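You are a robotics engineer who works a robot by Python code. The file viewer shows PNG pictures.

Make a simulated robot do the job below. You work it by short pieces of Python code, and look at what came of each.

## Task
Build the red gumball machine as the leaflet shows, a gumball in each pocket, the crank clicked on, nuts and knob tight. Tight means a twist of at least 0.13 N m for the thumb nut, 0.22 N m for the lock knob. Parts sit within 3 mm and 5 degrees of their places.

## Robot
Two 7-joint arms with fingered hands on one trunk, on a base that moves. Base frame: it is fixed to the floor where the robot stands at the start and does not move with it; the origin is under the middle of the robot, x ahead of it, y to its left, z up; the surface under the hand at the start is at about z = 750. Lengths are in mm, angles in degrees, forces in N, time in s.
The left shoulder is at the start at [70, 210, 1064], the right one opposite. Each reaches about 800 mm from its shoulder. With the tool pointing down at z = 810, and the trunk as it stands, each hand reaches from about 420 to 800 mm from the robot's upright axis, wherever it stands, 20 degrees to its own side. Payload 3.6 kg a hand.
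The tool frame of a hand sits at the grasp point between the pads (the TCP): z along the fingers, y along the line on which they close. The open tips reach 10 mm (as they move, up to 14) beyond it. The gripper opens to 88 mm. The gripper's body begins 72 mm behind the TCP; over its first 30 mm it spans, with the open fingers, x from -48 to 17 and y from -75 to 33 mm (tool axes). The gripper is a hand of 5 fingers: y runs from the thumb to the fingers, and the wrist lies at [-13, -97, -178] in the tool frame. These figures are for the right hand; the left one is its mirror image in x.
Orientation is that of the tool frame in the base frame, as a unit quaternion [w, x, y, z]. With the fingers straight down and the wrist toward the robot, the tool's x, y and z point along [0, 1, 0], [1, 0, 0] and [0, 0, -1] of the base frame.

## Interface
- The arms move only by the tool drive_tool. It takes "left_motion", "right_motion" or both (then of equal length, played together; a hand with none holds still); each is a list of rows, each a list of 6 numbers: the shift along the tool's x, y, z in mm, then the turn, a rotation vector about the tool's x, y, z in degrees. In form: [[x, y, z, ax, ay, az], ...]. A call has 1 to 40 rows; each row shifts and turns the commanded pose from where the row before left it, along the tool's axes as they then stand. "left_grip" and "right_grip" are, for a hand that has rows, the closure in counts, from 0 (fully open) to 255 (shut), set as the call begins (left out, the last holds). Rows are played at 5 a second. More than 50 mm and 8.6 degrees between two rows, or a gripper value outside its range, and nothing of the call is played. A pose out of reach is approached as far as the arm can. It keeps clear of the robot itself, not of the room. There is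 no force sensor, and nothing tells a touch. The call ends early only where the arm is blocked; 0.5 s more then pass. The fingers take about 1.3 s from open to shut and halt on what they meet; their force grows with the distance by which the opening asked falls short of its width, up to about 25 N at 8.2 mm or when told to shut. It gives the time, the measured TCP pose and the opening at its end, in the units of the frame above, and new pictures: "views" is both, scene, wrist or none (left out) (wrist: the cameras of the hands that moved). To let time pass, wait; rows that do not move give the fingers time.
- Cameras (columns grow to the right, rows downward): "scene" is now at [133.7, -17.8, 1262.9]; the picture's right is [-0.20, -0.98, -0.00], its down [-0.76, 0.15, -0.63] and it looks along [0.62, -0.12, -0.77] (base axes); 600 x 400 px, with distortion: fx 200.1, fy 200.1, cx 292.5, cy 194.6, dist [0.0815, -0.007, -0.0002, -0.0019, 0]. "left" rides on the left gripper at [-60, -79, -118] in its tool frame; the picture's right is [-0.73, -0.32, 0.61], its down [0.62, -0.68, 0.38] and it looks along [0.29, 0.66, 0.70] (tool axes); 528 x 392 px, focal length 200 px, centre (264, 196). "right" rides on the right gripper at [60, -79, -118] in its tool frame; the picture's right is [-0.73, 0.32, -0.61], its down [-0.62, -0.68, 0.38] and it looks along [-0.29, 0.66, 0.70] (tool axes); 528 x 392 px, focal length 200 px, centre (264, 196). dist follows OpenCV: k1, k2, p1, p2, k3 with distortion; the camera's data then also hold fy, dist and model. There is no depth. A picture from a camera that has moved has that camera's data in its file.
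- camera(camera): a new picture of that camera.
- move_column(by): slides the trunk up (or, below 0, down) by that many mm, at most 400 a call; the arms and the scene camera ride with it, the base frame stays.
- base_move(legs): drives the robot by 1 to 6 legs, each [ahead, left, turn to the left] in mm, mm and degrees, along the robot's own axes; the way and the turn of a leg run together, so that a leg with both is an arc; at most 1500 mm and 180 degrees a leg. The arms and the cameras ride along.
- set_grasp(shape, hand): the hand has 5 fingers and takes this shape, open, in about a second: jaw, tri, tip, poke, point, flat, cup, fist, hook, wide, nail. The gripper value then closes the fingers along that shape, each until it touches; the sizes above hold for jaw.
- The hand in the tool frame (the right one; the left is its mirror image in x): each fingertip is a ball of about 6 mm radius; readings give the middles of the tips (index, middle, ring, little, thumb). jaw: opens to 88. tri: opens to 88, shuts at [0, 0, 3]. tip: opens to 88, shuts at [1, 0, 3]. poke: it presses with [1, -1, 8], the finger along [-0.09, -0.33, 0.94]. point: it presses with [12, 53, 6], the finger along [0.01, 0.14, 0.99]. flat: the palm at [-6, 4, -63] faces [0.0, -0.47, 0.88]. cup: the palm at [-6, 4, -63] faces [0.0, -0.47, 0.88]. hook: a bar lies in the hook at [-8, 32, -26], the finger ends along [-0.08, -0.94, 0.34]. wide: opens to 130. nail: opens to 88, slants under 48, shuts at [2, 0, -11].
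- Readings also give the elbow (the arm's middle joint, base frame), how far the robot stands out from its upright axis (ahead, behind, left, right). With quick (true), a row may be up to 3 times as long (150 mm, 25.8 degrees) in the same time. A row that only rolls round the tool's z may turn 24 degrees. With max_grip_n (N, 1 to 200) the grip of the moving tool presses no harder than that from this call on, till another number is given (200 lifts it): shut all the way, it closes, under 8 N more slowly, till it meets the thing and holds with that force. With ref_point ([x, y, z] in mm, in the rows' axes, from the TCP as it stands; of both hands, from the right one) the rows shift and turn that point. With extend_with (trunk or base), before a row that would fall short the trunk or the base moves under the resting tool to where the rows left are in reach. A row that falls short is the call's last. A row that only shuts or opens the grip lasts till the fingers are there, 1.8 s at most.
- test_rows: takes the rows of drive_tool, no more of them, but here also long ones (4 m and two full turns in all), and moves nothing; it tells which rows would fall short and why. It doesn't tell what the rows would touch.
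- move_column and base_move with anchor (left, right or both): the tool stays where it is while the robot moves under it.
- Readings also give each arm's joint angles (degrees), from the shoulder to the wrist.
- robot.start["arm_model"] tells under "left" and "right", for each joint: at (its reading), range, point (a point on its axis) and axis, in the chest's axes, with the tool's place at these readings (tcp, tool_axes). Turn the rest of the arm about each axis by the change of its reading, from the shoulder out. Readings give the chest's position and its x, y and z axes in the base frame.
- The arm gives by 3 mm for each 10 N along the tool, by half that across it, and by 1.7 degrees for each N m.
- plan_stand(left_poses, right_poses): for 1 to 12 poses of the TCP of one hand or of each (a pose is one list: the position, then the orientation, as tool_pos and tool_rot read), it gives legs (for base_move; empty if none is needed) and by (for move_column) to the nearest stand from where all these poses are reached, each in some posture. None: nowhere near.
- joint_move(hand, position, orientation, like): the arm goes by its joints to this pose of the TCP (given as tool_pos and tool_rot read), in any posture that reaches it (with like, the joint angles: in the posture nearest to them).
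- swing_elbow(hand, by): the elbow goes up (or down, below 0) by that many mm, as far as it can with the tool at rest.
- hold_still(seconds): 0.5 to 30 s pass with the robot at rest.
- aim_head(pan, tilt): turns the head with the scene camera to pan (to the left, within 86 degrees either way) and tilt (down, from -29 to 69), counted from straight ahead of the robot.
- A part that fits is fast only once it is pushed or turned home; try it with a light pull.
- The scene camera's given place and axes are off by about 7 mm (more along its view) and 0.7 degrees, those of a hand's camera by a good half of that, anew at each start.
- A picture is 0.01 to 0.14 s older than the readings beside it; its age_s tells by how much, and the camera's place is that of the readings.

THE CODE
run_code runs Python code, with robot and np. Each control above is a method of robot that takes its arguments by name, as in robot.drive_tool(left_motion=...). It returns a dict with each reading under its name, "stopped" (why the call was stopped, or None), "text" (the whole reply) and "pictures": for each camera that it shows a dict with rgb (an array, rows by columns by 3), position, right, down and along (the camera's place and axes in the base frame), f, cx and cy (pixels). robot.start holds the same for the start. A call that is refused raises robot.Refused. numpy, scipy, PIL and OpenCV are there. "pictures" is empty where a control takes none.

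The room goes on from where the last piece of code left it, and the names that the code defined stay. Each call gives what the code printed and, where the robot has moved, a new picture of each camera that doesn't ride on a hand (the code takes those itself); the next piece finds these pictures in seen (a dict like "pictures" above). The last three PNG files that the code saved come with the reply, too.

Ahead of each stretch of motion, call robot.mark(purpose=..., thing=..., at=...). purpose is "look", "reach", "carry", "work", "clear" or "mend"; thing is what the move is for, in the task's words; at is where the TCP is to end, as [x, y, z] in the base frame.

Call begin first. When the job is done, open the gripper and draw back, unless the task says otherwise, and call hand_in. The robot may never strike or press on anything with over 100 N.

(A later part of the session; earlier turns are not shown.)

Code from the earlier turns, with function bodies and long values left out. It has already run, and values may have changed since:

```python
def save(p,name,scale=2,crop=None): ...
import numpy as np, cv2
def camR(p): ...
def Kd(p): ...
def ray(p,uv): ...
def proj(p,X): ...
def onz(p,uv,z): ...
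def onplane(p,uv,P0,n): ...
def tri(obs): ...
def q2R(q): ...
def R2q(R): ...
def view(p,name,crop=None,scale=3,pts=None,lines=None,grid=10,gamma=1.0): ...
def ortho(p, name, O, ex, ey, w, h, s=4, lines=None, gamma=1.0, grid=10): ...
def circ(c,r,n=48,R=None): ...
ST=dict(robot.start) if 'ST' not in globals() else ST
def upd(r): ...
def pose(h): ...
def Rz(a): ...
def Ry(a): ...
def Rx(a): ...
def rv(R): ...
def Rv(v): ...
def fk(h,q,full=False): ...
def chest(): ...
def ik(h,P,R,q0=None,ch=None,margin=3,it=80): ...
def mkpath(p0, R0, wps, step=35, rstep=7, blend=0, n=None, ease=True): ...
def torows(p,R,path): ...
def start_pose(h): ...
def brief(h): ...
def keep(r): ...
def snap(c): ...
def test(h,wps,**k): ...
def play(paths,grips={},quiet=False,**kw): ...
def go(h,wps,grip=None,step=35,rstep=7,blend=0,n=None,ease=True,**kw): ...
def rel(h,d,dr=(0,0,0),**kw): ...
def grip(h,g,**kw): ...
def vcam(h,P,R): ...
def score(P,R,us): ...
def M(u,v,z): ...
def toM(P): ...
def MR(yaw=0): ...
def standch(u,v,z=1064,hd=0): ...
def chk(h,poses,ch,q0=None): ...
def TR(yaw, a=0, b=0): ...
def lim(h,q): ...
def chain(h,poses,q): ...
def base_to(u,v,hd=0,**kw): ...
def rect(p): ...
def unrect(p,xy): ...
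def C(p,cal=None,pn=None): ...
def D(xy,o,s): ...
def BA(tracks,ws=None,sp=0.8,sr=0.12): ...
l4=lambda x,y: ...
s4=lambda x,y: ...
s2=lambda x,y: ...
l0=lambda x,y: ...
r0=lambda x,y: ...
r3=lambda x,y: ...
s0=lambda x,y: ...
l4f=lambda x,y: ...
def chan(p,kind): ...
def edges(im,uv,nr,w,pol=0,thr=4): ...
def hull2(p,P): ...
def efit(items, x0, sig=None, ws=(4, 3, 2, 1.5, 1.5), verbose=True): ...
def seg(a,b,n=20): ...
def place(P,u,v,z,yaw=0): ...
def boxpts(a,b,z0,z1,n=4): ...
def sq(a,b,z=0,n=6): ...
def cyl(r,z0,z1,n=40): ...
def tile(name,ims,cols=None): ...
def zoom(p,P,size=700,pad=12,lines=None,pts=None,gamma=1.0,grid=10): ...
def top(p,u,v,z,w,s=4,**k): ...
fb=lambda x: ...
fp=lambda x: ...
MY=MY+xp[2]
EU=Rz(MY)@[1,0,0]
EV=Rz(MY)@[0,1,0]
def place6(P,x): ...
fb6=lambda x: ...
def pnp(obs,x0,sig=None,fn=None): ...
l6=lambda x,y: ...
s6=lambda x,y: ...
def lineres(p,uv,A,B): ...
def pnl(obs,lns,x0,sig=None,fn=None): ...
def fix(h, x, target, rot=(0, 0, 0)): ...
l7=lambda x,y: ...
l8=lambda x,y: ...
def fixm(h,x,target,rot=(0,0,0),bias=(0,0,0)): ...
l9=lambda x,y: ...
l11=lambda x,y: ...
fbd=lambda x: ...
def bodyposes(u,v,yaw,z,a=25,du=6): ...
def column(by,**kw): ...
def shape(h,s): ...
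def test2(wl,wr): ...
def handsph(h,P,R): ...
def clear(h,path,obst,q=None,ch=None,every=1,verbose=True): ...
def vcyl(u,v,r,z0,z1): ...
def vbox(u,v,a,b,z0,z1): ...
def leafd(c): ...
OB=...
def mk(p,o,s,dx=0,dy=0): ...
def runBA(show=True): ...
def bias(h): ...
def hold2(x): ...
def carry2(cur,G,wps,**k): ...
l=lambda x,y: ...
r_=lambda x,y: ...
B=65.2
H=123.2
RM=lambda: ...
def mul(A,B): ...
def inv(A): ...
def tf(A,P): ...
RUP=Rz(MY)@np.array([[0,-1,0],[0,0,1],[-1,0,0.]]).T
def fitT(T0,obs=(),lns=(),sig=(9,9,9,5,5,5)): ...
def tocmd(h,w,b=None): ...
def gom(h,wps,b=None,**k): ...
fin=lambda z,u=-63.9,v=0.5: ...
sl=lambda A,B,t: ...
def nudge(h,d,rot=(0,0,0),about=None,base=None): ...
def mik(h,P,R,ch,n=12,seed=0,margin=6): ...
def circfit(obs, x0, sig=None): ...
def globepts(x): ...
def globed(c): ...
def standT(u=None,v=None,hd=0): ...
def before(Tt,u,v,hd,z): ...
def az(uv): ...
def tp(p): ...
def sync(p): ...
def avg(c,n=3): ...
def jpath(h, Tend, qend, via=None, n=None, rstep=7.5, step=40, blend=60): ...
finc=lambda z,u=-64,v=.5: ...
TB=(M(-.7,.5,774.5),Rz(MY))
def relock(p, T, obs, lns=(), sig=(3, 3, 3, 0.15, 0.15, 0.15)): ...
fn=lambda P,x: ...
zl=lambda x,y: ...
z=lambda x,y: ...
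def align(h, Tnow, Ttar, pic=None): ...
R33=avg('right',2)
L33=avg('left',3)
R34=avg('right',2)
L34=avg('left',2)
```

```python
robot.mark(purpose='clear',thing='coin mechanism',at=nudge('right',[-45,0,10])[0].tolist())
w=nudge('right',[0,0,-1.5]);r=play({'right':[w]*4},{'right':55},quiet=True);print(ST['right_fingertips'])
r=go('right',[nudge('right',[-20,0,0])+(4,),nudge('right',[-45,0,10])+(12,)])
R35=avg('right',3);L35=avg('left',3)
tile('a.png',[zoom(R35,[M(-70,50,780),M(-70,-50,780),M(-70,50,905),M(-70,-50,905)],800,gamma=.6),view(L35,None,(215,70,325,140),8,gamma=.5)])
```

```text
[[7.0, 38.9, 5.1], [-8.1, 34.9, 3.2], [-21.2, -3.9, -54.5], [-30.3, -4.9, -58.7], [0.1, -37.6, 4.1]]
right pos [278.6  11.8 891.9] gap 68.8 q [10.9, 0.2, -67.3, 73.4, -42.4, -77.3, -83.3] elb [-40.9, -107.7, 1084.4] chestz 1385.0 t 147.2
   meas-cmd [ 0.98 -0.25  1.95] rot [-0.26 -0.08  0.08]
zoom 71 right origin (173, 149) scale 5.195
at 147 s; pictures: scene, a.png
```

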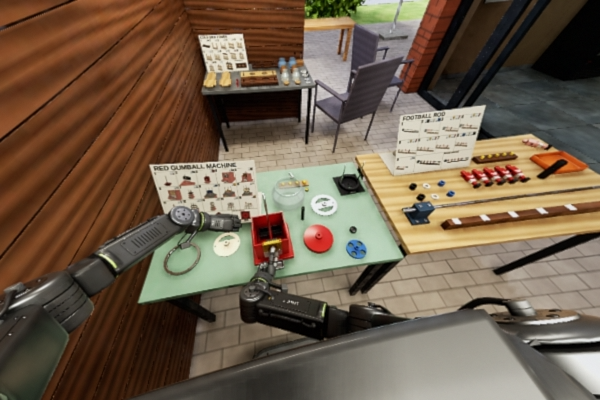

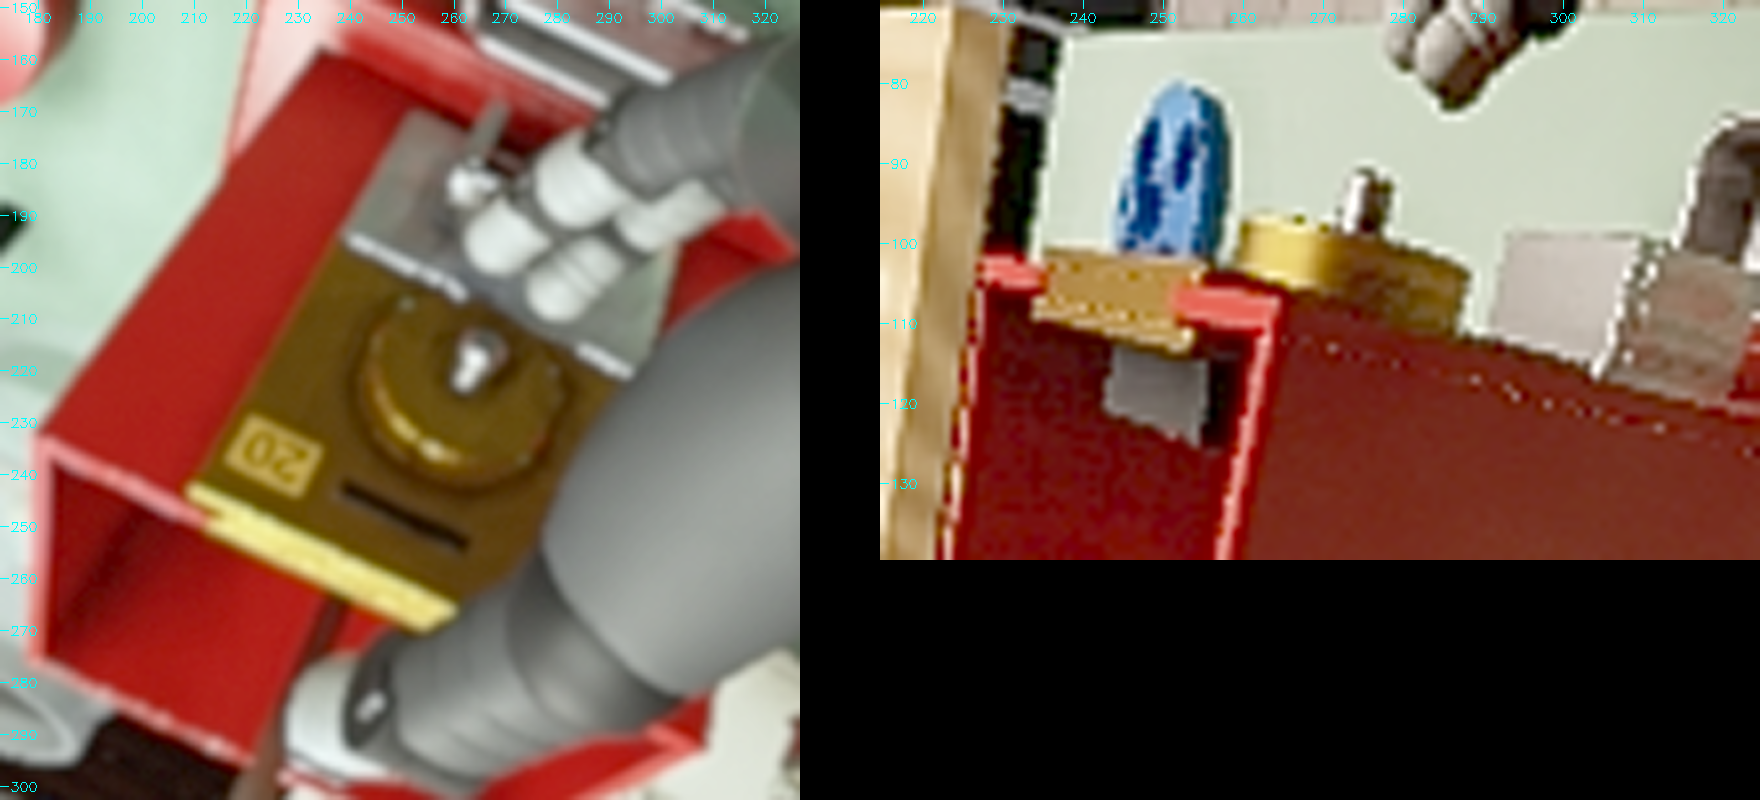

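```python
z=lambda x,y:D((x,y),(173,149),5.195);zl=lambda x,y:D((x-880,y),(215,70),8)
relock(R35,TB,[(z(32,432),(-B,-B,H)),(z(28,660),(B,-B,H)),(z(325,52),(-B,-B,0)),(z(712,748),(-B,B,H))])
relock(L35,TB,[(zl(1175,287),(-B,30,H)),(zl(1172,312),(-B+4,30,H)),(zl(1282,300),(-B,B,H)),(zl(980,255),(-B,-B,H))])
for n,a_,b_ in [('tip',z(480,350),zl(1372,174)),('root',z(463,383),zl(1365,236))]:
    X,e=tri([(C(R35),a_),(C(L35),b_)]);print(n,toM(X),e)
Rck=Rz(MY+20)@np.array([[-1,0,0],[0,-1,0],[0,0,1.]]).T   # crank: X along the bar, Y up when mounted, Z out
Tck=(M(391,-170.5,751.7),Rck)
Gp=(tf(Tck,[0,0,21]),TR(110,-22));Gck=mul(inv(Tck),Gp);Ti=mul((M(-80,.5,858),RUP),Gck);print(Rz(-MY)@Ti[1],toM(Ti[0]))
for st in [(-310,-230,1120,20),(-330,-200,1100,25),(-310,-260,1150,15)]:
    ch=standch(*st);q,e,pts=ik('right',*Gp,[80,30,-110,45,130,-40,-80],ch);print(st);clear('right',[Gp],OB,q,ch);clear('left',[pose('left')],{k:OB[k] for k in('wall','rod')},None,ch)
for st in [(-470,-130,1250,0),(-500,-130,1250,0),(-480,-100,1300,0),(-500,-150,1150,0)]:
    ch=standch(*st);o=mik('right',*Ti,ch,10);print(st,[(round(k[0]),np.round(k[1]).astype(int).tolist()) for k in o if k[1][5]<0][:3])
```

```text
relock 71 [-0.48 -1.14  0.65 -0.1   0.14  0.06] res [ 0.51  0.29  0.82  0.46 -0.89 -1.28 -0.48  0.29]
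relock 72 [ 0.65 -3.64 -0.02  0.12 -0.03  0.07] res [-0.2  -0.45 -0.5   0.43 -0.14 -0.3   1.12  0.5 ]
tip [-88.79  -0.69 857.02] [[0.2, -0.2], [-0.2, 0.1]]
root [-79.41   0.11 857.45] [[1.0, -0.9], [-1.0, 0.5]]
[[ 0.37 -0.    0.93]
 [-0.93  0.    0.37]
 [-0.   -1.    0.  ]] [-101.     0.5  858. ]
(-310, -230, 1120, 20)
right rows 1 ikerr 0.2 {'rod': (331, 0, 'upper'), 'leaf': (229, 0, 'hand6'), 'globe': (52, 0, 'hand6'), 'hop': (42, 0, 'fore'), 'sleeve': (206, 0, 'fore'), 'body': (280, 0, 'fore'), 'lid': (227, 0, 'fore'), 'wall': (666, 0, 'hand2'), 'table': (10, 0, 'hand0')} q [  74   24  -97   34  137  -51 -109]
left rows 1 ikerr 0.0 {'wall': (180, 0, 'fore'), 'rod': (94, 0, 'hand2')} q [  66   72  -71  107  126  -69 -114]
(-330, -200, 1100, 25)
right rows 1 ikerr 0.1 {'rod': (310, 0, 'upper'), 'leaf': (229, 0, 'hand6'), 'globe': (52, 0, 'hand6'), 'hop': (41, 0, 'fore'), 'sleeve': (202, 0, 'fore'), 'body': (276, 0, 'fore'), 'lid': (219, 0, 'upper'), 'wall': (666, 0, 'hand2'), 'table': (10, 0, 'hand0')} q [  76   36  -97   41  138  -52 -109]
left rows 1 ikerr 0.0 {'wall': (156, 0, 'fore'), 'rod': (94, 0, 'hand2')} q [  73   59  -73  104  123  -70 -107]
(-310, -260, 1150, 15)
right rows 1 ikerr 18.3 {'rod': (283, 0, 'fore'), 'leaf': (229, 0, 'hand6'), 'globe': (52, 0, 'hand6'), 'hop': (53, 0, 'fore'), 'sleeve': (173, 0, 'fore'), 'body': (240, 0, 'fore'), 'lid': (200, 0, 'fore'), 'wall': (666, 0, 'hand2'), 'table': (10, 0, 'hand0')} q [  70    1  -87    5  132  -56 -119]
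left rows 1 ikerr 0.0 {'wall': (209, 0, 'fore'), 'rod': (94, 0, 'hand2')} q [  59   81  -69  104  129  -68 -124]
(-470, -130, 1250, 0) [(17, [4, 3, -70, 99, -37, -64, -124]), (17, [5, 4, -71, 99, -36, -64, -123]), (13, [11, 5, -77, 99, -34, -68, -118])]
(-500, -130, 1250, 0) [(19, [8, 3, -68, 97, -33, -62, -125]), (15, [14, 5, -74, 97, -30, -66, -119]), (14, [16, 5, -77, 97, -29, -67, -116])]
(-480, -100, 1300, 0) [(23, [8, 9, -73, 94, -37, -58, -114]), (21, [11, 10, -77, 94, -35, -60, -111]), (21, [11, 10, -78, 94, -35, -60, -110])]
(-500, -150, 1150, 0) [(10, [-1, -10, -58, 109, -35, -71, -148]), (7, [4, -7, -62, 109, -32, -74, -143]), (6, [5, -6, -63, 109, -32, -75, -142])]
at 147 s; pictures: none, as the robot has not moved
```

```python
SC=(-330,-200,25,1105)
Tb=before((M(290,-205,985),Gp[1]),SC[0],SC[1],SC[2],ST['chest position'][2]);print(toM(Tb[0]))
qe,e,pts=ik('right',*Tb,[60,40,-90,60,130,-45,-105]);print(qe,e)
prr=jpath('right',Tb,qe,via=[M(-125,-60,945)],blend=50);clear('right',prr,OB)
t=test('right',prr);print(t[:200])
if t.startswith('every'):
    robot.mark(purpose='reach',thing='crank',at=Gp[0].tolist())
    r=play({'right':prr},{'right':150})
```

```text
[  15.14 -255.35  985.  ]
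[ 63.89  53.5  -93.77  76.74 122.35 -32.51 -97.19] 0.038830214742450866
right rows 17 ikerr 79.4 {'rod': (98, 0, 'hand1'), 'leaf': (246, 0, 'hand1'), 'globe': (177, 15, 'hand1'), 'hop': (238, 16, 'hand3'), 'sleeve': (129, 12, 'hand1'), 'body': (35, 0, 'hand1'), 'lid': (141, 7, 'hand0'), 'wall': (433, 0, 'fore'), 'table': (99, 0, 'hand0')} q [ 25  34 -19  77  73 -68 -91]
right hand would fall short: row 5, 6, 7, 8, 9, 10, 11, 12, 13, 14, 15, 16, 17 (row 5: the arm would meet the robot's body; short by 15.0 mm and 5.0 degrees; another posture of the arm reaches the las
at 147 s; pictures: scene
```

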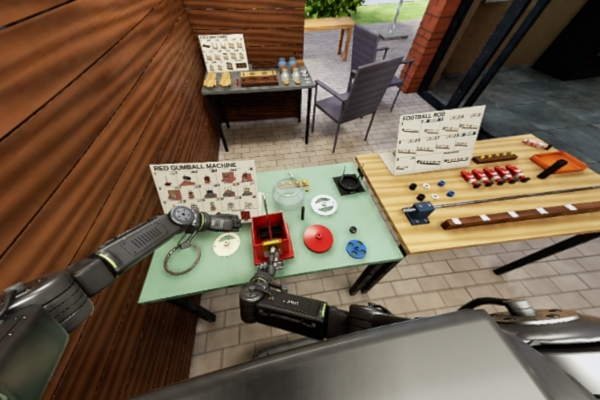

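```python
p0,R0_=start_pose('right');cands={}
cands['joint']=jpath('right',Tb,qe)
cands['slerp']=mkpath(p0,R0_,[(M(-112,-60,935),sl(R0_,Tb[1],.15)),Tb],40,7.5,40)
Rmid=Ti[1]
cands['mid']=mkpath(p0,R0_,[(M(-105,-130,945),sl(Rmid,Tb[1],.15)),Tb],40,7.5,40)
for n,pa in cands.items():
    print(n,len(pa),test('right',pa)[:170].replace('\n',' '));clear('right',pa,{k:OB[k] for k in('rod','body','sleeve')})
```

```text
joint 17 every row is in reach right fingertips at the last pose, as now bent (base frame): [[364.0, -222.0, 981.0], [376.0, -226.0, 987.0], [357.0, -268.0, 1038.0], [364.0, -271.
right rows 17 ikerr 0.1 {'rod': (82, 2, 'hand3'), 'body': (1, 3, 'hand3'), 'sleeve': (91, 12, 'hand1')} q [ 23  25  -6  77  63 -76 -95]
slerp 15 every row is in reach right fingertips at the last pose, as now bent (base frame): [[363.0, -223.0, 981.0], [376.0, -226.0, 987.0], [357.0, -269.0, 1038.0], [364.0, -272.
right rows 15 ikerr 0.2 {'rod': (81, 5, 'hand2'), 'body': (18, 4, 'hand1'), 'sleeve': (124, 10, 'hand1')} q [ 22  23  -4  77  60 -78 -96]
mid 20 every row is in reach right fingertips at the last pose, as now bent (base frame): [[364.0, -223.0, 981.0], [376.0, -226.0, 987.0], [357.0, -268.0, 1039.0], [364.0, -271.
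right rows 20 ikerr 0.2 {'rod': (95, 0, 'hand1'), 'body': (32, 0, 'hand1'), 'sleeve': (132, 15, 'hand1')} q [ 36  47 -47  77  91 -52 -89]
at 147 s; pictures: scene
```

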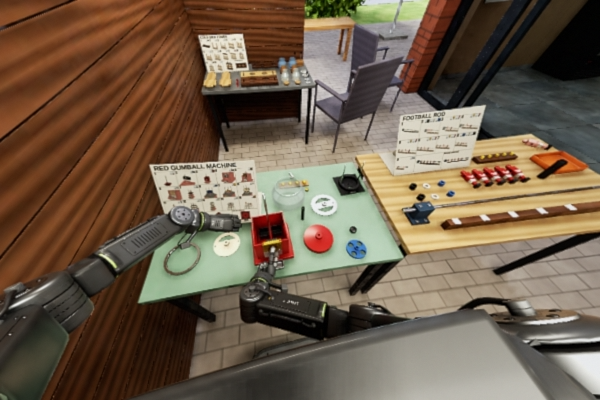

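```python
robot.mark(purpose='reach',thing='crank',at=Gp[0].tolist())
r=play({'right':cands['mid']},{'right':150})
r=base_to(*SC[:3],anchor='left')
print(toM(pose('left')[0]),toM(pose('right')[0]))
if not r['stopped']:
    r=column(-275,anchor='both')
    print(toM(pose('left')[0]),toM(pose('right')[0]),ST['right_joint angles'],toM(ST['right_elbow']))
    PRE=(Gp[0]-Gp[1][:,2]*50,Gp[1])
    prr=mkpath(*start_pose('right'),[(M(350,-195,900),Gp[1]),PRE],32,7,40);clear('right',prr+[Gp],OB);print(test('right',prr+[Gp])[:200])
```

```text
right pos [ 356.8 -264.9  986.8] gap 36.9 q [32.6, 45.5, -40.5, 78.7, 86.6, -54.6, -87.1] elb [-16.1, -349.6, 1203.5] chestz 1384.1 t 152.3
   meas-cmd [-0.11 -1.66  1.8 ] rot [-0.28 -0.08  0.01]
base at [-330.35 -203.26    0.  ] 24.24899796022438 None [594.0, 267.0, 474.0, 491.0]
[ 25.69 140.35 913.1 ] [ 287.82 -208.21  986.7 ]
chest [30.0, -148.2, 1110.2] None
[ 25.14 140.56 913.6 ] [ 286.47 -209.69  987.7 ] [58.8, 53.3, -35.7, 94.6, 92.2, -81.0, -61.5] [  81.26 -505.3  1028.4 ]
right rows 9 ikerr 0.1 {'rod': (306, 8, 'upper'), 'leaf': (172, 0, 'hand2'), 'globe': (46, 5, 'hand0'), 'hop': (23, 7, 'fore'), 'sleeve': (171, 8, 'fore'), 'body': (244, 0, 'hand0'), 'lid': (170, 8, 'fore'), 'wall': (666, 8, 'hand2'), 'table': (10, 8, 'hand0')} q [  59   29  -45   39   91  -66 -103]
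every row is in reach
right fingertips at the last pose, as now bent (base frame): [[733.0, -225.0, 767.0], [746.0, -223.0, 772.0], [746.0, -254.0, 823.0], [752.0, -253.0, 831.0], [747.0, -273.0, 770.
at 164 s; pictures: scene
```

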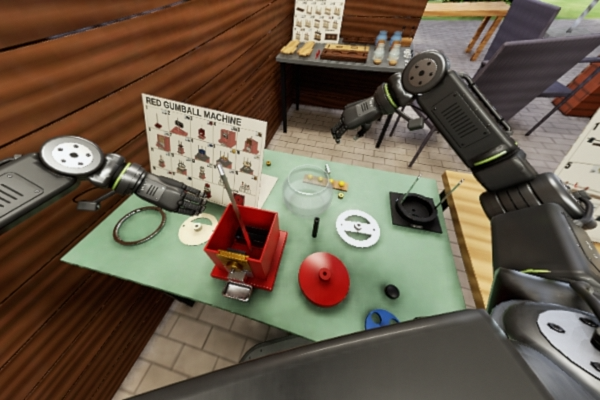

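```python
S36=avg('scene',4)
r=play({'right':prr})
R36=avg('right',4)
BAR=boxpts(50,9,12.5,23.5)
tile('a.png',[view(R36,None,(0,0,400,392),2,gamma=.9,grid=20),zoom(R36,tf(Tck,BAR),784,pad=18,lines=[tf(Tck,BAR[17:]),tf(Tck,circ([0,0,0],10))])])
```

```text
right pos [ 723.6 -252.7  816. ] gap 36.9 q [59.1, 39.2, -51.8, 58.6, 94.9, -64.7, -89.8] elb [409.0, -454.0, 991.6] chestz 1107.7 t 166.1
   meas-cmd [ 0.11 -0.35 -3.06] rot [-0.1   0.14  0.09]
zoom 74 right origin (189, 209) scale 10.051
at 166 s; pictures: scene, a.png
```

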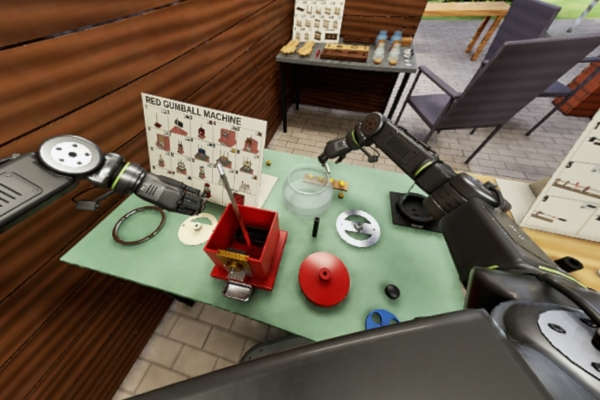

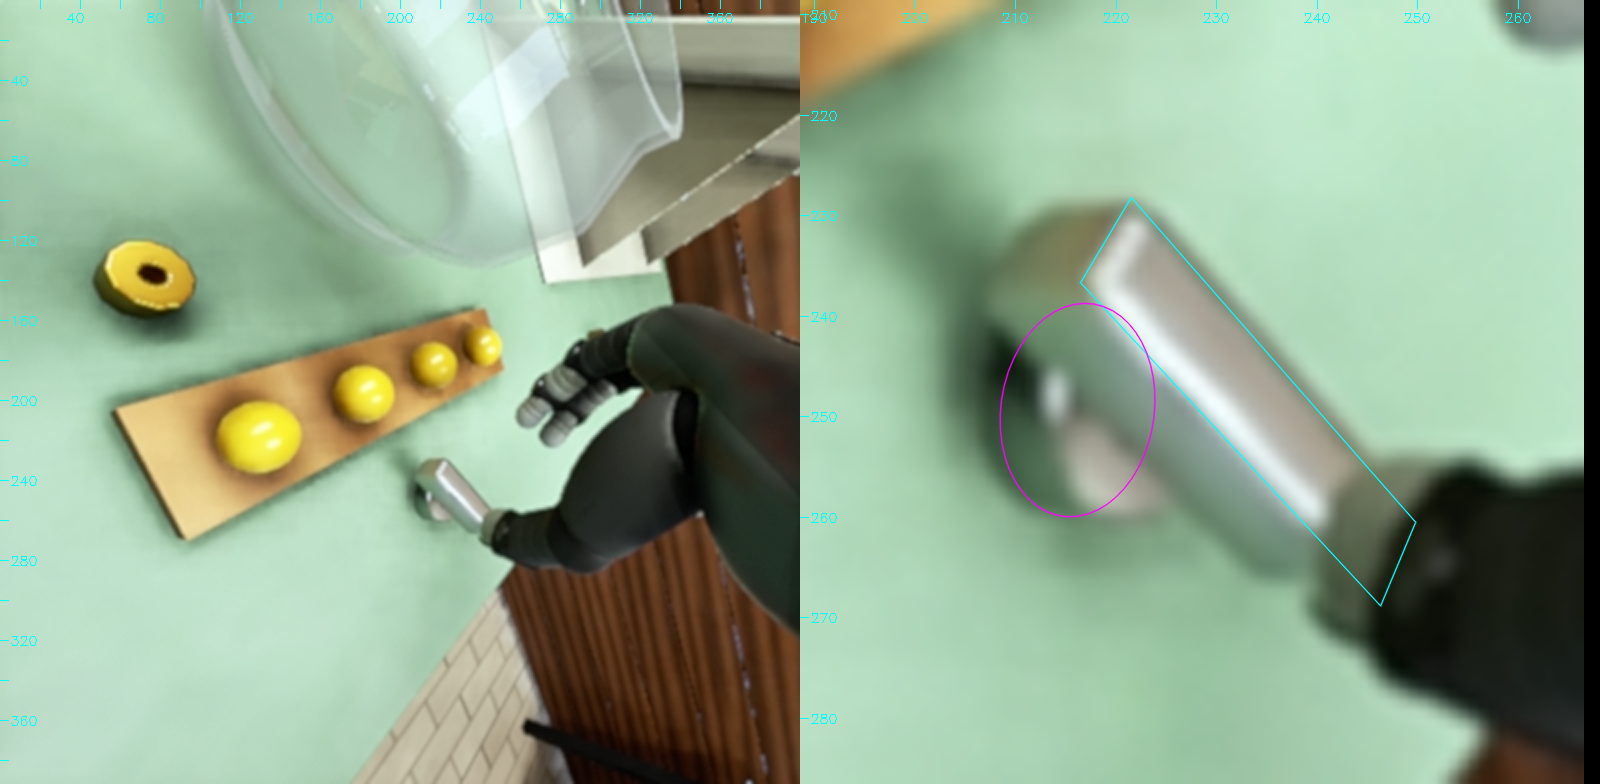

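```python
Gp=(tf(Tck,[1.3,0,21]),Gp[1])
r=gom('right',[Gp],step=14,b=[0,-.3,-2.2])
def close(h,g=255,wait=3,**kw):
    r=grip(h,g,quiet=True,**kw);r=play({h:[start_pose(h)]*wait});print(ST[h+'_fingertips']);return r
close('right')
R37=avg('right',4)
tile('a.png',[zoom(R37,tf(Tck,BAR),700,pad=18,lines=[tf(Tck,BAR[17:]),tf(Tck,circ([0,0,0],10))],gamma=.8)])
```

```text
right pos [ 740.4 -246.6  773.6] gap 36.9 q [59.6, 31.6, -50.9, 43.1, 95.3, -63.6, -100.2] elb [415.8, -417.2, 986.9] chestz 1107.7 t 167.5
   meas-cmd [-0.29  2.62 -1.3 ] rot [ 0.03 -0.19  0.41]
right pos [ 741.4 -248.8  774.8] gap 4.6 q [59.6, 31.5, -50.9, 42.9, 95.3, -63.6, -100.4] elb [415.6, -415.8, 987.2] chestz 1107.7 t 170.7
   meas-cmd [ 0.71  0.42 -0.1 ] rot [-0.09 -0.2   0.39]
[[7.9, 8.1, 3.9], [-7.8, 8.1, 3.4], [-21.3, -5.1, -54.7], [-30.9, -4.9, -58.1], [0.7, -10.6, 2.3]]
zoom 75 right origin (212, 192) scale 8.14
at 171 s; pictures: scene, a.png
```

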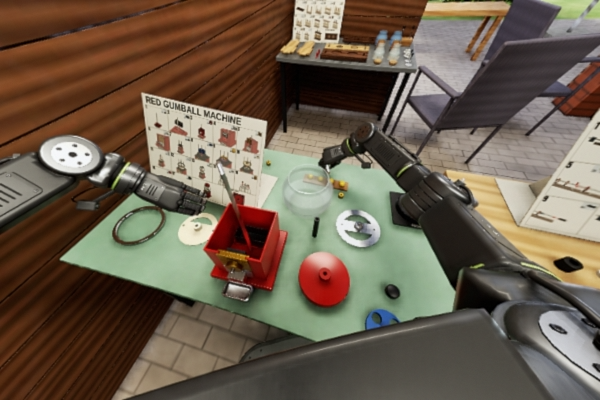

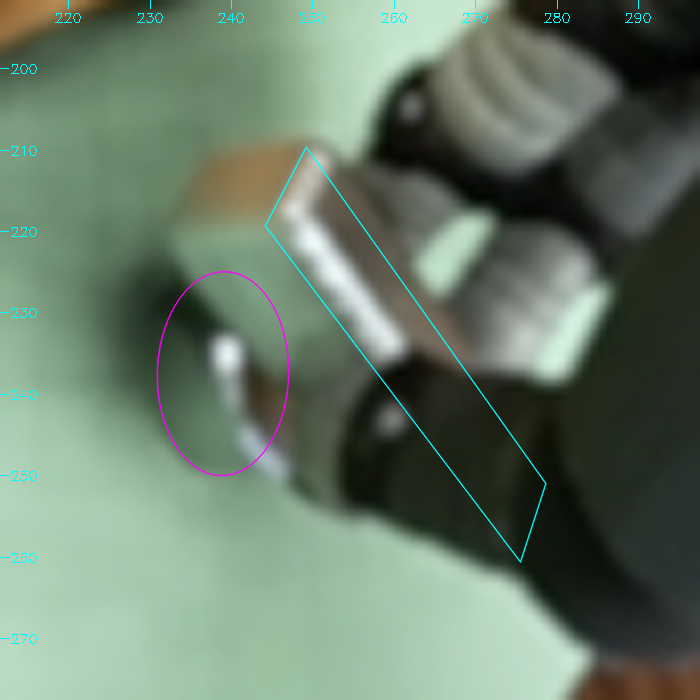

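```python
Gck=mul(inv((Tck[0]+Tck[1]@[0,-1,0],Tck[1])),tp(R37))
Ti=lambda u,v=0,z=857.2:mul((M(u,v,z),RUP),Gck)
robot.mark(purpose='carry',thing='crank',at=Ti(-78)[0].tolist())
p0,R0_=start_pose('right')
r=go('right',[(p0+[0,0,30],R0_,14),(M(355,-200,850),R0_)],step=28,blend=20)
R38=avg('right',2);print(ST['right_fingertips'])
column(175,anchor='left')
r=base_to(-480,-110,0,anchor='left')
print(toM(pose('left')[0]),toM(pose('right')[0]),ST['right_joint angles'])
Te=Ti(-104);p0,R0_=start_pose('right')
prr=mkpath(p0,R0_,[(M(-100,-160,930),sl(R0_,Te[1],.7)),(Te[0]-25*EV-12*EU+[0,0,10],Te[1]),Te+(12,)],40,7.5,50);clear('right',prr,OB)
print(test('right',prr+[Ti(-74)])[:200])
Tn=mul(tp(R38),inv(Gck));tile('a.png',[zoom(R38,tf(Tn,BAR),500,pad=18,lines=[tf(Tn,BAR[17:]),tf(Tn,circ([0,0,0],10))],gamma=.8)])
```

```text
right pos [ 700.6 -269.1  849.6] gap 4.6 q [58.1, 46.7, -51.3, 70.4, 95.9, -65.7, -83.6] elb [391.2, -493.2, 1006.9] chestz 1109.3 t 172.4
   meas-cmd [-0.54  2.55 -0.4 ] rot [-0.05 -0.31  0.27]
[[7.9, 8.1, 3.9], [-7.8, 8.1, 3.4], [-20.7, -4.1, -55.0], [-30.4, -5.0, -59.6], [-0.4, -10.4, 1.8]]
chest [31.6, -148.7, 1282.1] None
base at [-483.02 -110.47    0.  ] -0.0510020397756179 None [656.0, 267.0, 535.0, 494.0]
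[ 24.34 140.51 912.4 ] [ 147.04 -384.87 1023.8 ] [58.6, 47.1, -52.0, 70.6, 96.6, -65.5, -83.5]
right rows 21 ikerr 0.3 {'rod': (113, 20, 'hand0'), 'leaf': (251, 20, 'hand0'), 'globe': (176, 5, 'hand1'), 'hop': (122, 0, 'hand3'), 'sleeve': (123, 7, 'hand1'), 'body': (51, 13, 'hand1'), 'lid': (96, 12, 'hand0'), 'wall': (512, 20, 'hand2'), 'table': (61, 20, 'hand0')} q [ 27  10 -99  98 -28 -75 -95]
every row is in reach
right fingertips at the last pose, as now bent (base frame): [[296.0, 1.0, 850.0], [293.0, 15.0, 850.0], [234.0, 16.0, 862.0], [228.0, 25.0, 862.0], [294.0, 7.0, 869.0]]
zoom 76 right origin (212, 190) scale 5.814
at 180 s; pictures: scene, a.png
```

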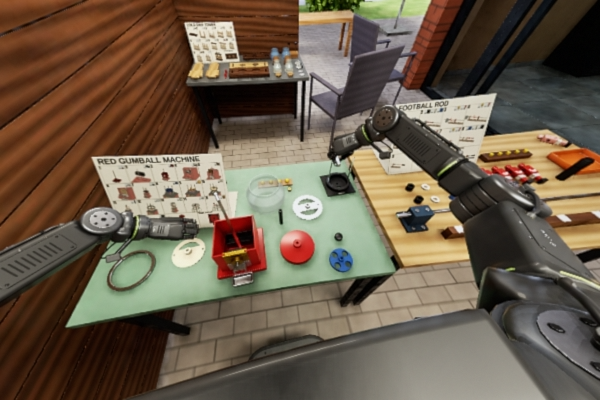

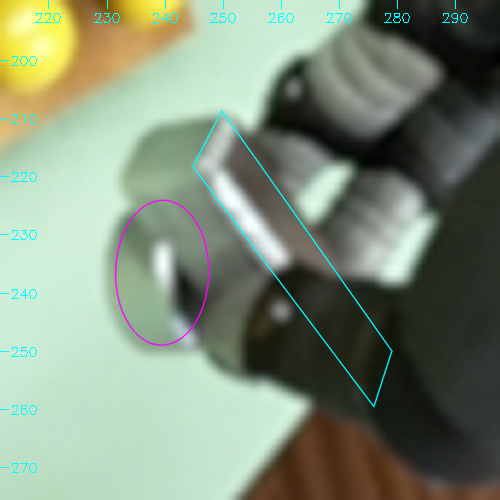

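```python
RL=TR(-90,30);pl_,Rl=start_pose('left')
pl2=mkpath(pl_,Rl,[(M(5,115,945),sl(Rl,RL,.6)),(M(-8,64,930),RL),(M(-8,64,878),RL,12)],18,6,25)
clear('left',pl2,{k:OB[k] for k in('rod','wall','leaf')})
r=play({'right':prr,'left':pl2},{'left':150})
L39=avg('left',4);R39=avg('right',4)
Tn=mul(tp(R39),inv(Gck));PEG=seg(M(-78,0,857.2),M(-110,0,857.2),2)
Z=[M(-70,30,835),M(-130,-30,880),M(-130,30,835),M(-70,-30,880)]
tile('a.png',[zoom(p,Z,900,pad=5,lines=[tf(Tn,circ([0,0,0],10)),PEG],gamma=.7) for p in(L39,R39)])
```

```text
left rows 12 ikerr 0.3 {'rod': (18, 8, 'hand1'), 'wall': (106, 3, 'fore'), 'leaf': (154, 11, 'hand1')} q [ 48  59 -84 106  71 -22 -57]
right pos [263.1  11.8 858.5] gap 5.5 q [15.6, 10.3, -86.9, 98.6, -34.4, -69.6, -105.2] elb [5.6, -289.7, 990.1] chestz 1283.1 t 185.8
   meas-cmd [-0.12 -0.35  1.89] rot [-0.04  0.16 -0.29]
left pos [392.4  56.5 878.3] gap 34.7 q [47.6, 59.7, -83.4, 105.7, 71.1, -21.8, -58.2] elb [183.7, 384.5, 1167.2] chestz 1283.1 t 185.8
   meas-cmd [-0.78  1.61  0.3 ] rot [-0.03  0.09 -0.29]
zoom 77 left origin (238, 14) scale 6.618
zoom 78 right origin (171, 173) scale 7.258
at 186 s; pictures: scene, a.png
```

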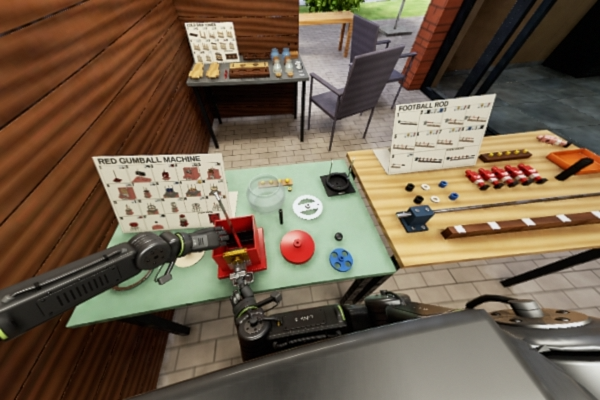

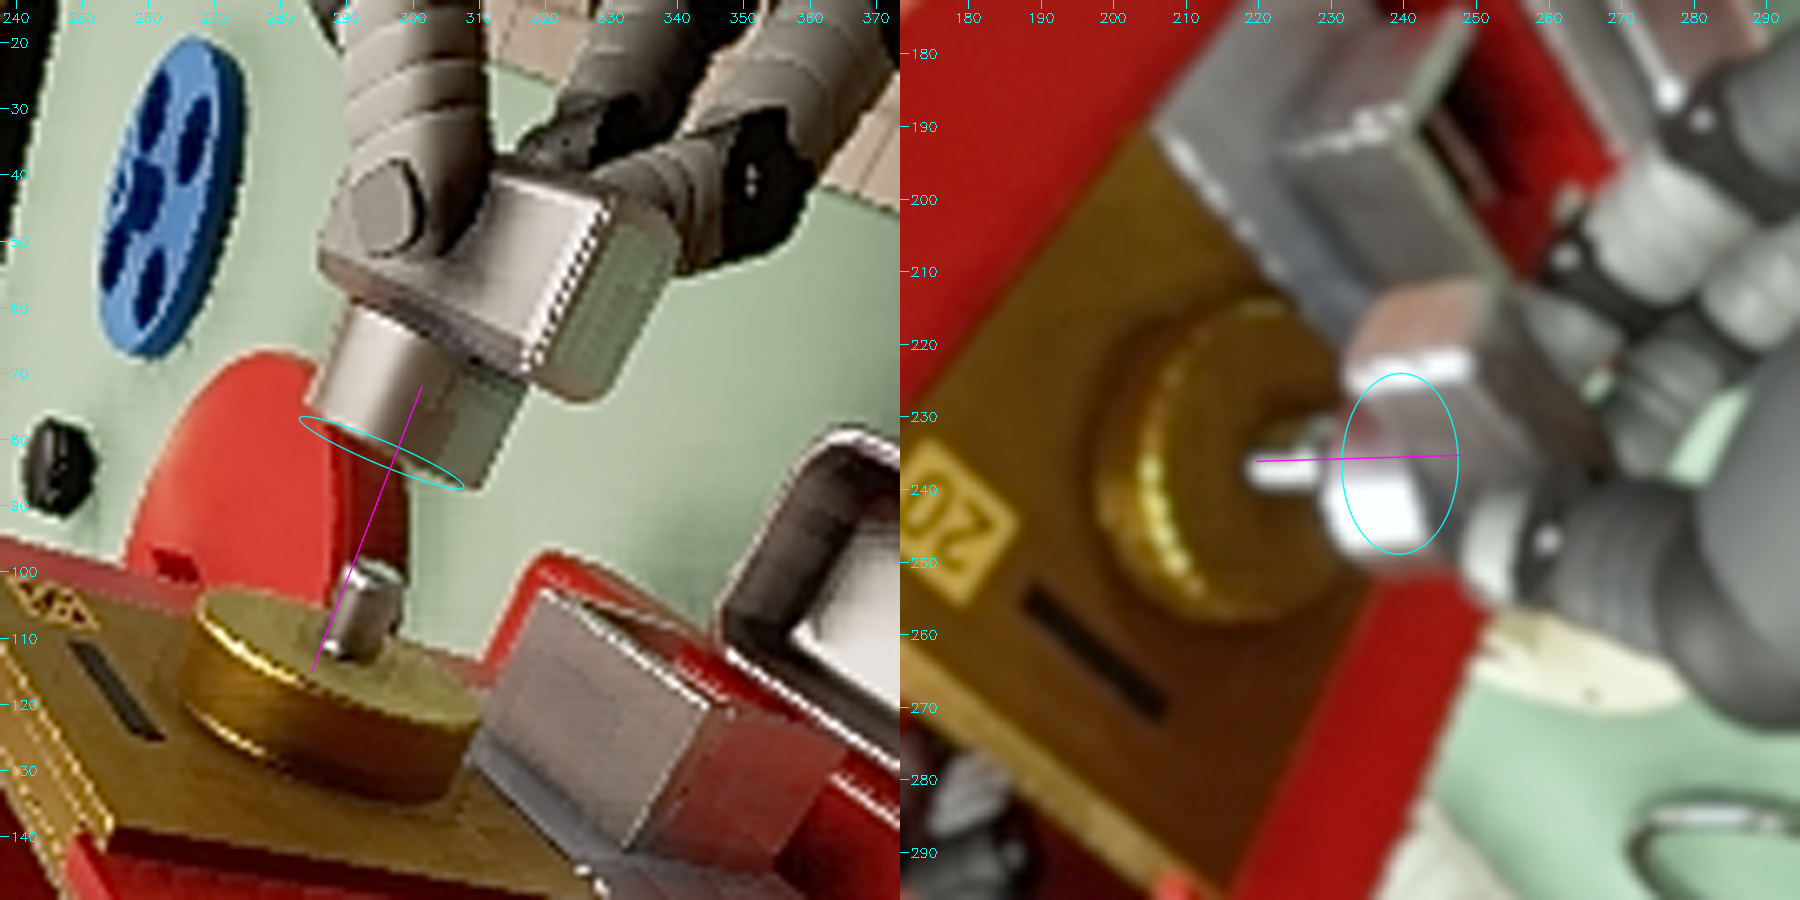

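```python
robot.mark(purpose='work',thing='crank',at=Ti(-78)[0].tolist())
w=nudge('right',[10,1.8,-1.7])
r=play({'right':mkpath(*start_pose('right'),[w],3,n=8),'left':[start_pose('left')]},{'left':255})
L40=avg('left',4);R40=avg('right',5)
Z=[M(-74,18,843),M(-120,-18,871),M(-120,18,843),M(-74,-18,871)]
tile('a.png',[zoom(p,Z,900,pad=5,gamma=.7) for p in(L40,R40)])
```

```text
right pos [272.2  11.6 855.9] gap 5.5 q [16.4, 9.9, -86.3, 97.3, -33.5, -68.7, -105.3] elb [11.1, -289.0, 988.4] chestz 1283.1 t 189.0
   meas-cmd [-1.18 -0.47  0.99] rot [-0.2   0.08 -0.24]
left pos [392.8  56.  878. ] gap 0.0 q [47.6, 59.6, -83.5, 105.6, 71.3, -21.7, -58.6] elb [184.2, 382.4, 1163.2] chestz 1283.1 t 189.0
   meas-cmd [-0.38  1.11  0.  ] rot [ 0.09 -0.17 -0.37]
zoom 79 left origin (252, 39) scale 9.184
zoom 80 right origin (193, 191) scale 10.0
at 189 s; pictures: scene, a.png
```

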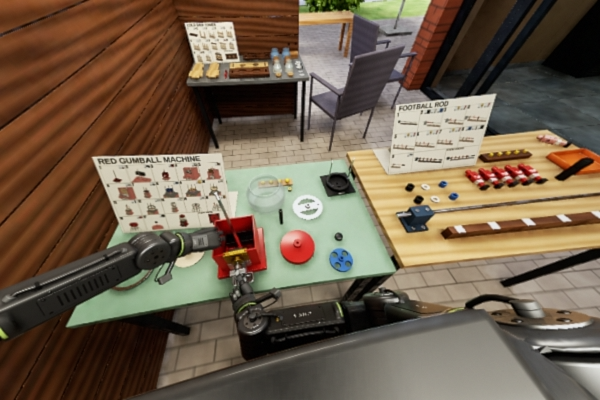

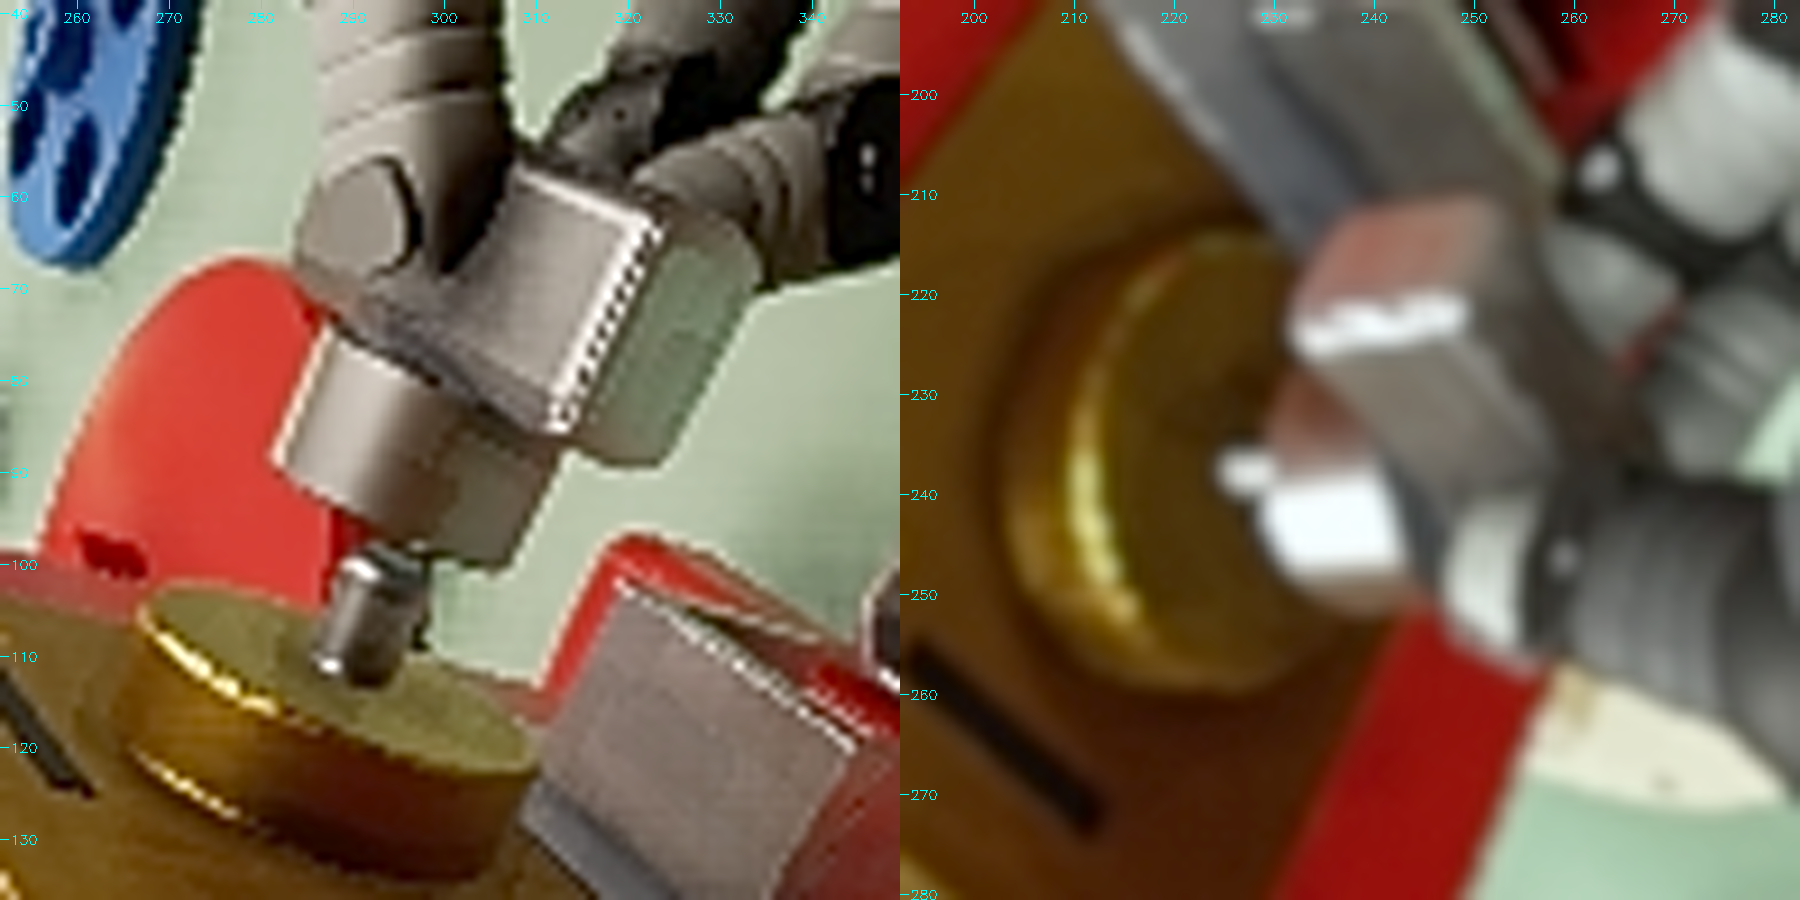

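```python
r=go('right',[nudge('right',[.5,0,-1.4])+(1.5,),nudge('right',[11,0,-1.4])+(2.5,)])
L41=avg('left',3);print(ST['right_fingertips'],brief('left'))
tile('a.png',[zoom(L41,Z,700,pad=5,gamma=.7)])
```

```text
right pos [282.9  10.3 855.5] gap 5.5 q [17.4, 9.7, -85.6, 96.3, -32.4, -67.6, -105.5] elb [17.3, -287.7, 989.8] chestz 1283.1 t 190.5
   meas-cmd [-1.29  0.26  1.99] rot [-0.15  0.15 -0.18]
[[5.9, 6.7, 2.6], [-8.4, 7.8, 2.7], [-20.7, -4.1, -55.0], [-30.4, -5.0, -59.6], [0.2, -10.9, 2.3]] left pos [393.44  54.98 877.37] gap 0.0 q [47.6, 59.6, -83.5, 105.7, 71.2, -21.7, -58.5] elb [184.2, 382.4, 1163.2] chestz 1283.1 t 190.5
   meas-cmd [ 0.25  0.1  -0.63] rot [ 0.03 -0.05 -0.35]
zoom 81 left origin (252, 39) scale 7.143
at 191 s; pictures: scene, a.png
```

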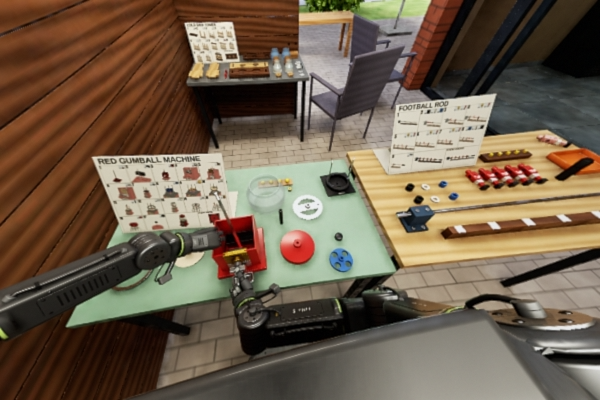

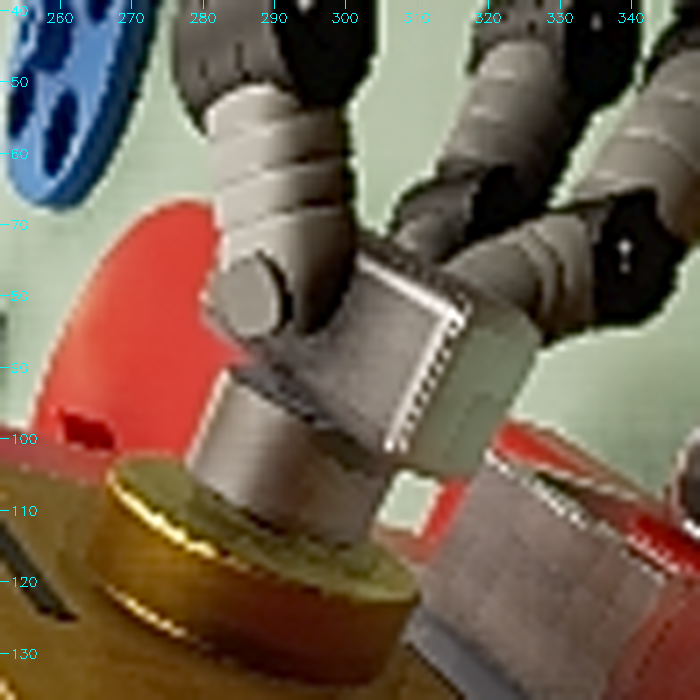

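```python
r=go('right',[nudge('right',[8,0,0])+(2,)])
L42=avg('left',3);print(ST['right_fingertips'],brief('left'))
tile('a.png',[zoom(L42,Z,700,pad=5,gamma=.7)])
```

```text
right pos [286.3   8.1 854.5] gap 5.7 q [17.9, 9.7, -85.3, 95.8, -31.6, -66.9, -105.6] elb [21.5, -291.5, 990.1] chestz 1283.1 t 192.1
   meas-cmd [-5.76 -0.46  0.99] rot [-0.04  0.16 -0.07]
[[5.5, 5.7, 2.9], [-7.6, 6.9, 1.9], [-20.7, -4.1, -55.0], [-30.4, -5.0, -59.6], [-1.1, -11.3, 3.0]] left pos [393.61  54.65 877.26] gap 0.0 q [47.8, 59.3, -83.5, 105.2, 71.7, -21.8, -58.9] elb [184.8, 383.5, 1164.0] chestz 1283.1 t 192.1
   meas-cmd [ 0.43 -0.23 -0.74] rot [ 0.06 -0.08 -0.33]
zoom 82 left origin (252, 39) scale 7.143
at 192 s; pictures: scene, a.png
```

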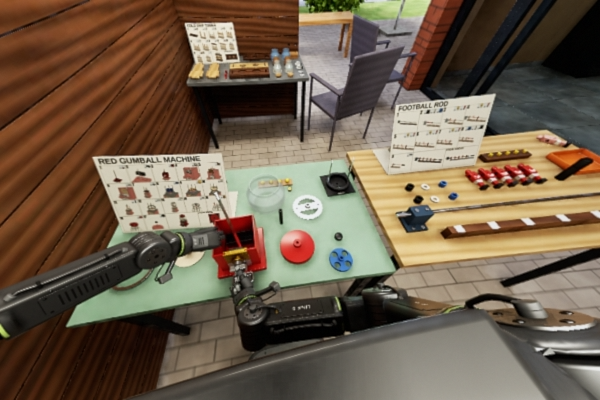

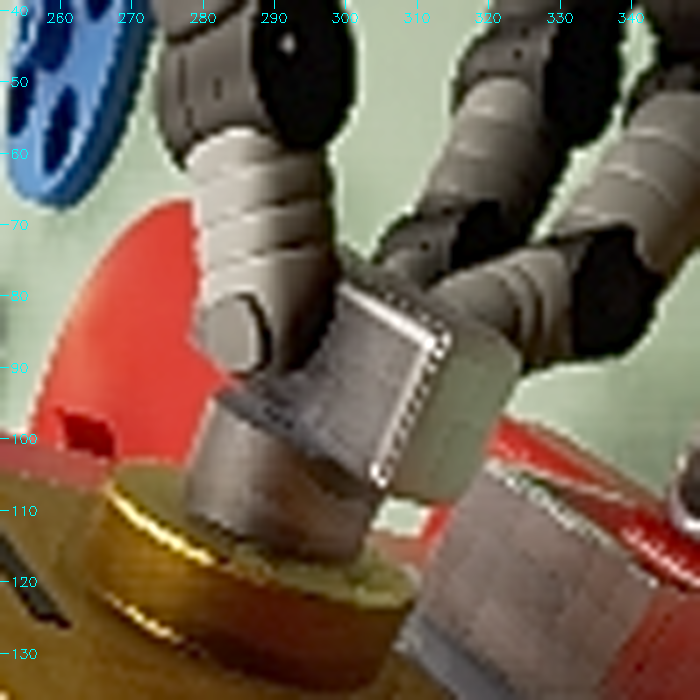

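```python
z0=lambda x,y:D((x,y),(252,39),9.184);z1=lambda x,y:D((x,y),(252,39),7.143)
pv=lambda p,uv,v:toM(onplane(C(L40),uv,M(0,v,0),EV))
print('mouth',pv(L40,z0(390,516),0),'root',pv(L40,z0(358,668),0),'boss',pv(L40,z0(338,680),0))
print('bar',pv(L40,z0(658,225),25),pv(L41,z1(465,315),25),pv(L42,z1(447,340),25))
print('bar2',pv(L40,z0(556,428),25),pv(L41,z1(394,447),25),pv(L42,z1(378,480),25))
def shift(a,b,box):
    x0,y0,x1,y1=box;A=a['rgb'][y0:y1,x0:x1].astype(np.float32);Bm=b['rgb'][y0-6:y1+6,x0-6:x1+6].astype(np.float32)
    c=cv2.matchTemplate(cv2.resize(Bm,None,fx=4,fy=4,interpolation=cv2.INTER_CUBIC),cv2.resize(A,None,fx=4,fy=4,interpolation=cv2.INTER_CUBIC),cv2.TM_CCOEFF_NORMED);_,m,_,l=cv2.minMaxLoc(c);return (np.array(l)/4-6,round(m,2))
print('boss shift',shift(L40,L42,(262,108,285,130)),'chute',shift(L40,L42,(322,108,345,130)),'wheel',shift(L40,L42,(250,45,270,68)))
```

```text
mouth [-94.3    0.   857.74] root [-82.14   0.   855.16] boss [-80.78   0.   856.62]
bar [-119.47   25.    862.14] [-109.02   25.    860.77] [-106.79   25.    861.47]
bar2 [-106.96   25.    863.24] [-97.38  25.   862.14] [-94.32  25.   862.33]
boss shift (array([-0.75,  1.  ]), 0.89) chute (array([-0.25,  0.5 ]), 0.65) wheel (array([ 0.  , -0.25]), 0.99)
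at 192 s; pictures: none, as the robot has not moved
```

```python
r=go('right',[nudge('right',[4,0,0])+(2,)])
L43=avg('left',3);print(ST['right_fingertips'],brief('left'))
print('bar shift',shift(L42,L43,(300,85,322,108)),'boss',shift(L42,L43,(262,110,285,132)),'chute',shift(L42,L43,(322,108,345,130)),'wheel',shift(L42,L43,(250,45,270,68)))
tile('a.png',[zoom(L43,Z,700,pad=5,gamma=.7)])
```

```text
right pos [286.8   7.8 854.5] gap 5.3 q [18.0, 9.8, -85.2, 95.7, -31.4, -66.7, -105.7] elb [21.2, -293.7, 990.4] chestz 1282.8 t 193.0
   meas-cmd [-9.19 -0.02  0.99] rot [-0.05  0.27  0.05]
[[5.5, 5.7, 2.9], [-7.6, 6.9, 1.9], [-20.7, -4.1, -55.0], [-30.4, -5.0, -59.6], [-1.1, -11.3, 3.0]] left pos [393.45  54.66 877.31] gap 0.0 q [47.8, 59.3, -83.6, 105.1, 71.8, -21.8, -59.1] elb [188.8, 382.9, 1166.8] chestz 1282.8 t 193.0
   meas-cmd [ 0.27 -0.23 -0.69] rot [ 0.06 -0.11 -0.32]
bar shift (array([0., 0.]), 0.91) boss (array([-0.5,  0. ]), 0.95) chute (array([-0.25,  0.  ]), 0.92) wheel (array([0., 0.]), 0.99)
zoom 83 left origin (252, 39) scale 7.143
at 193 s; pictures: scene, a.png
```

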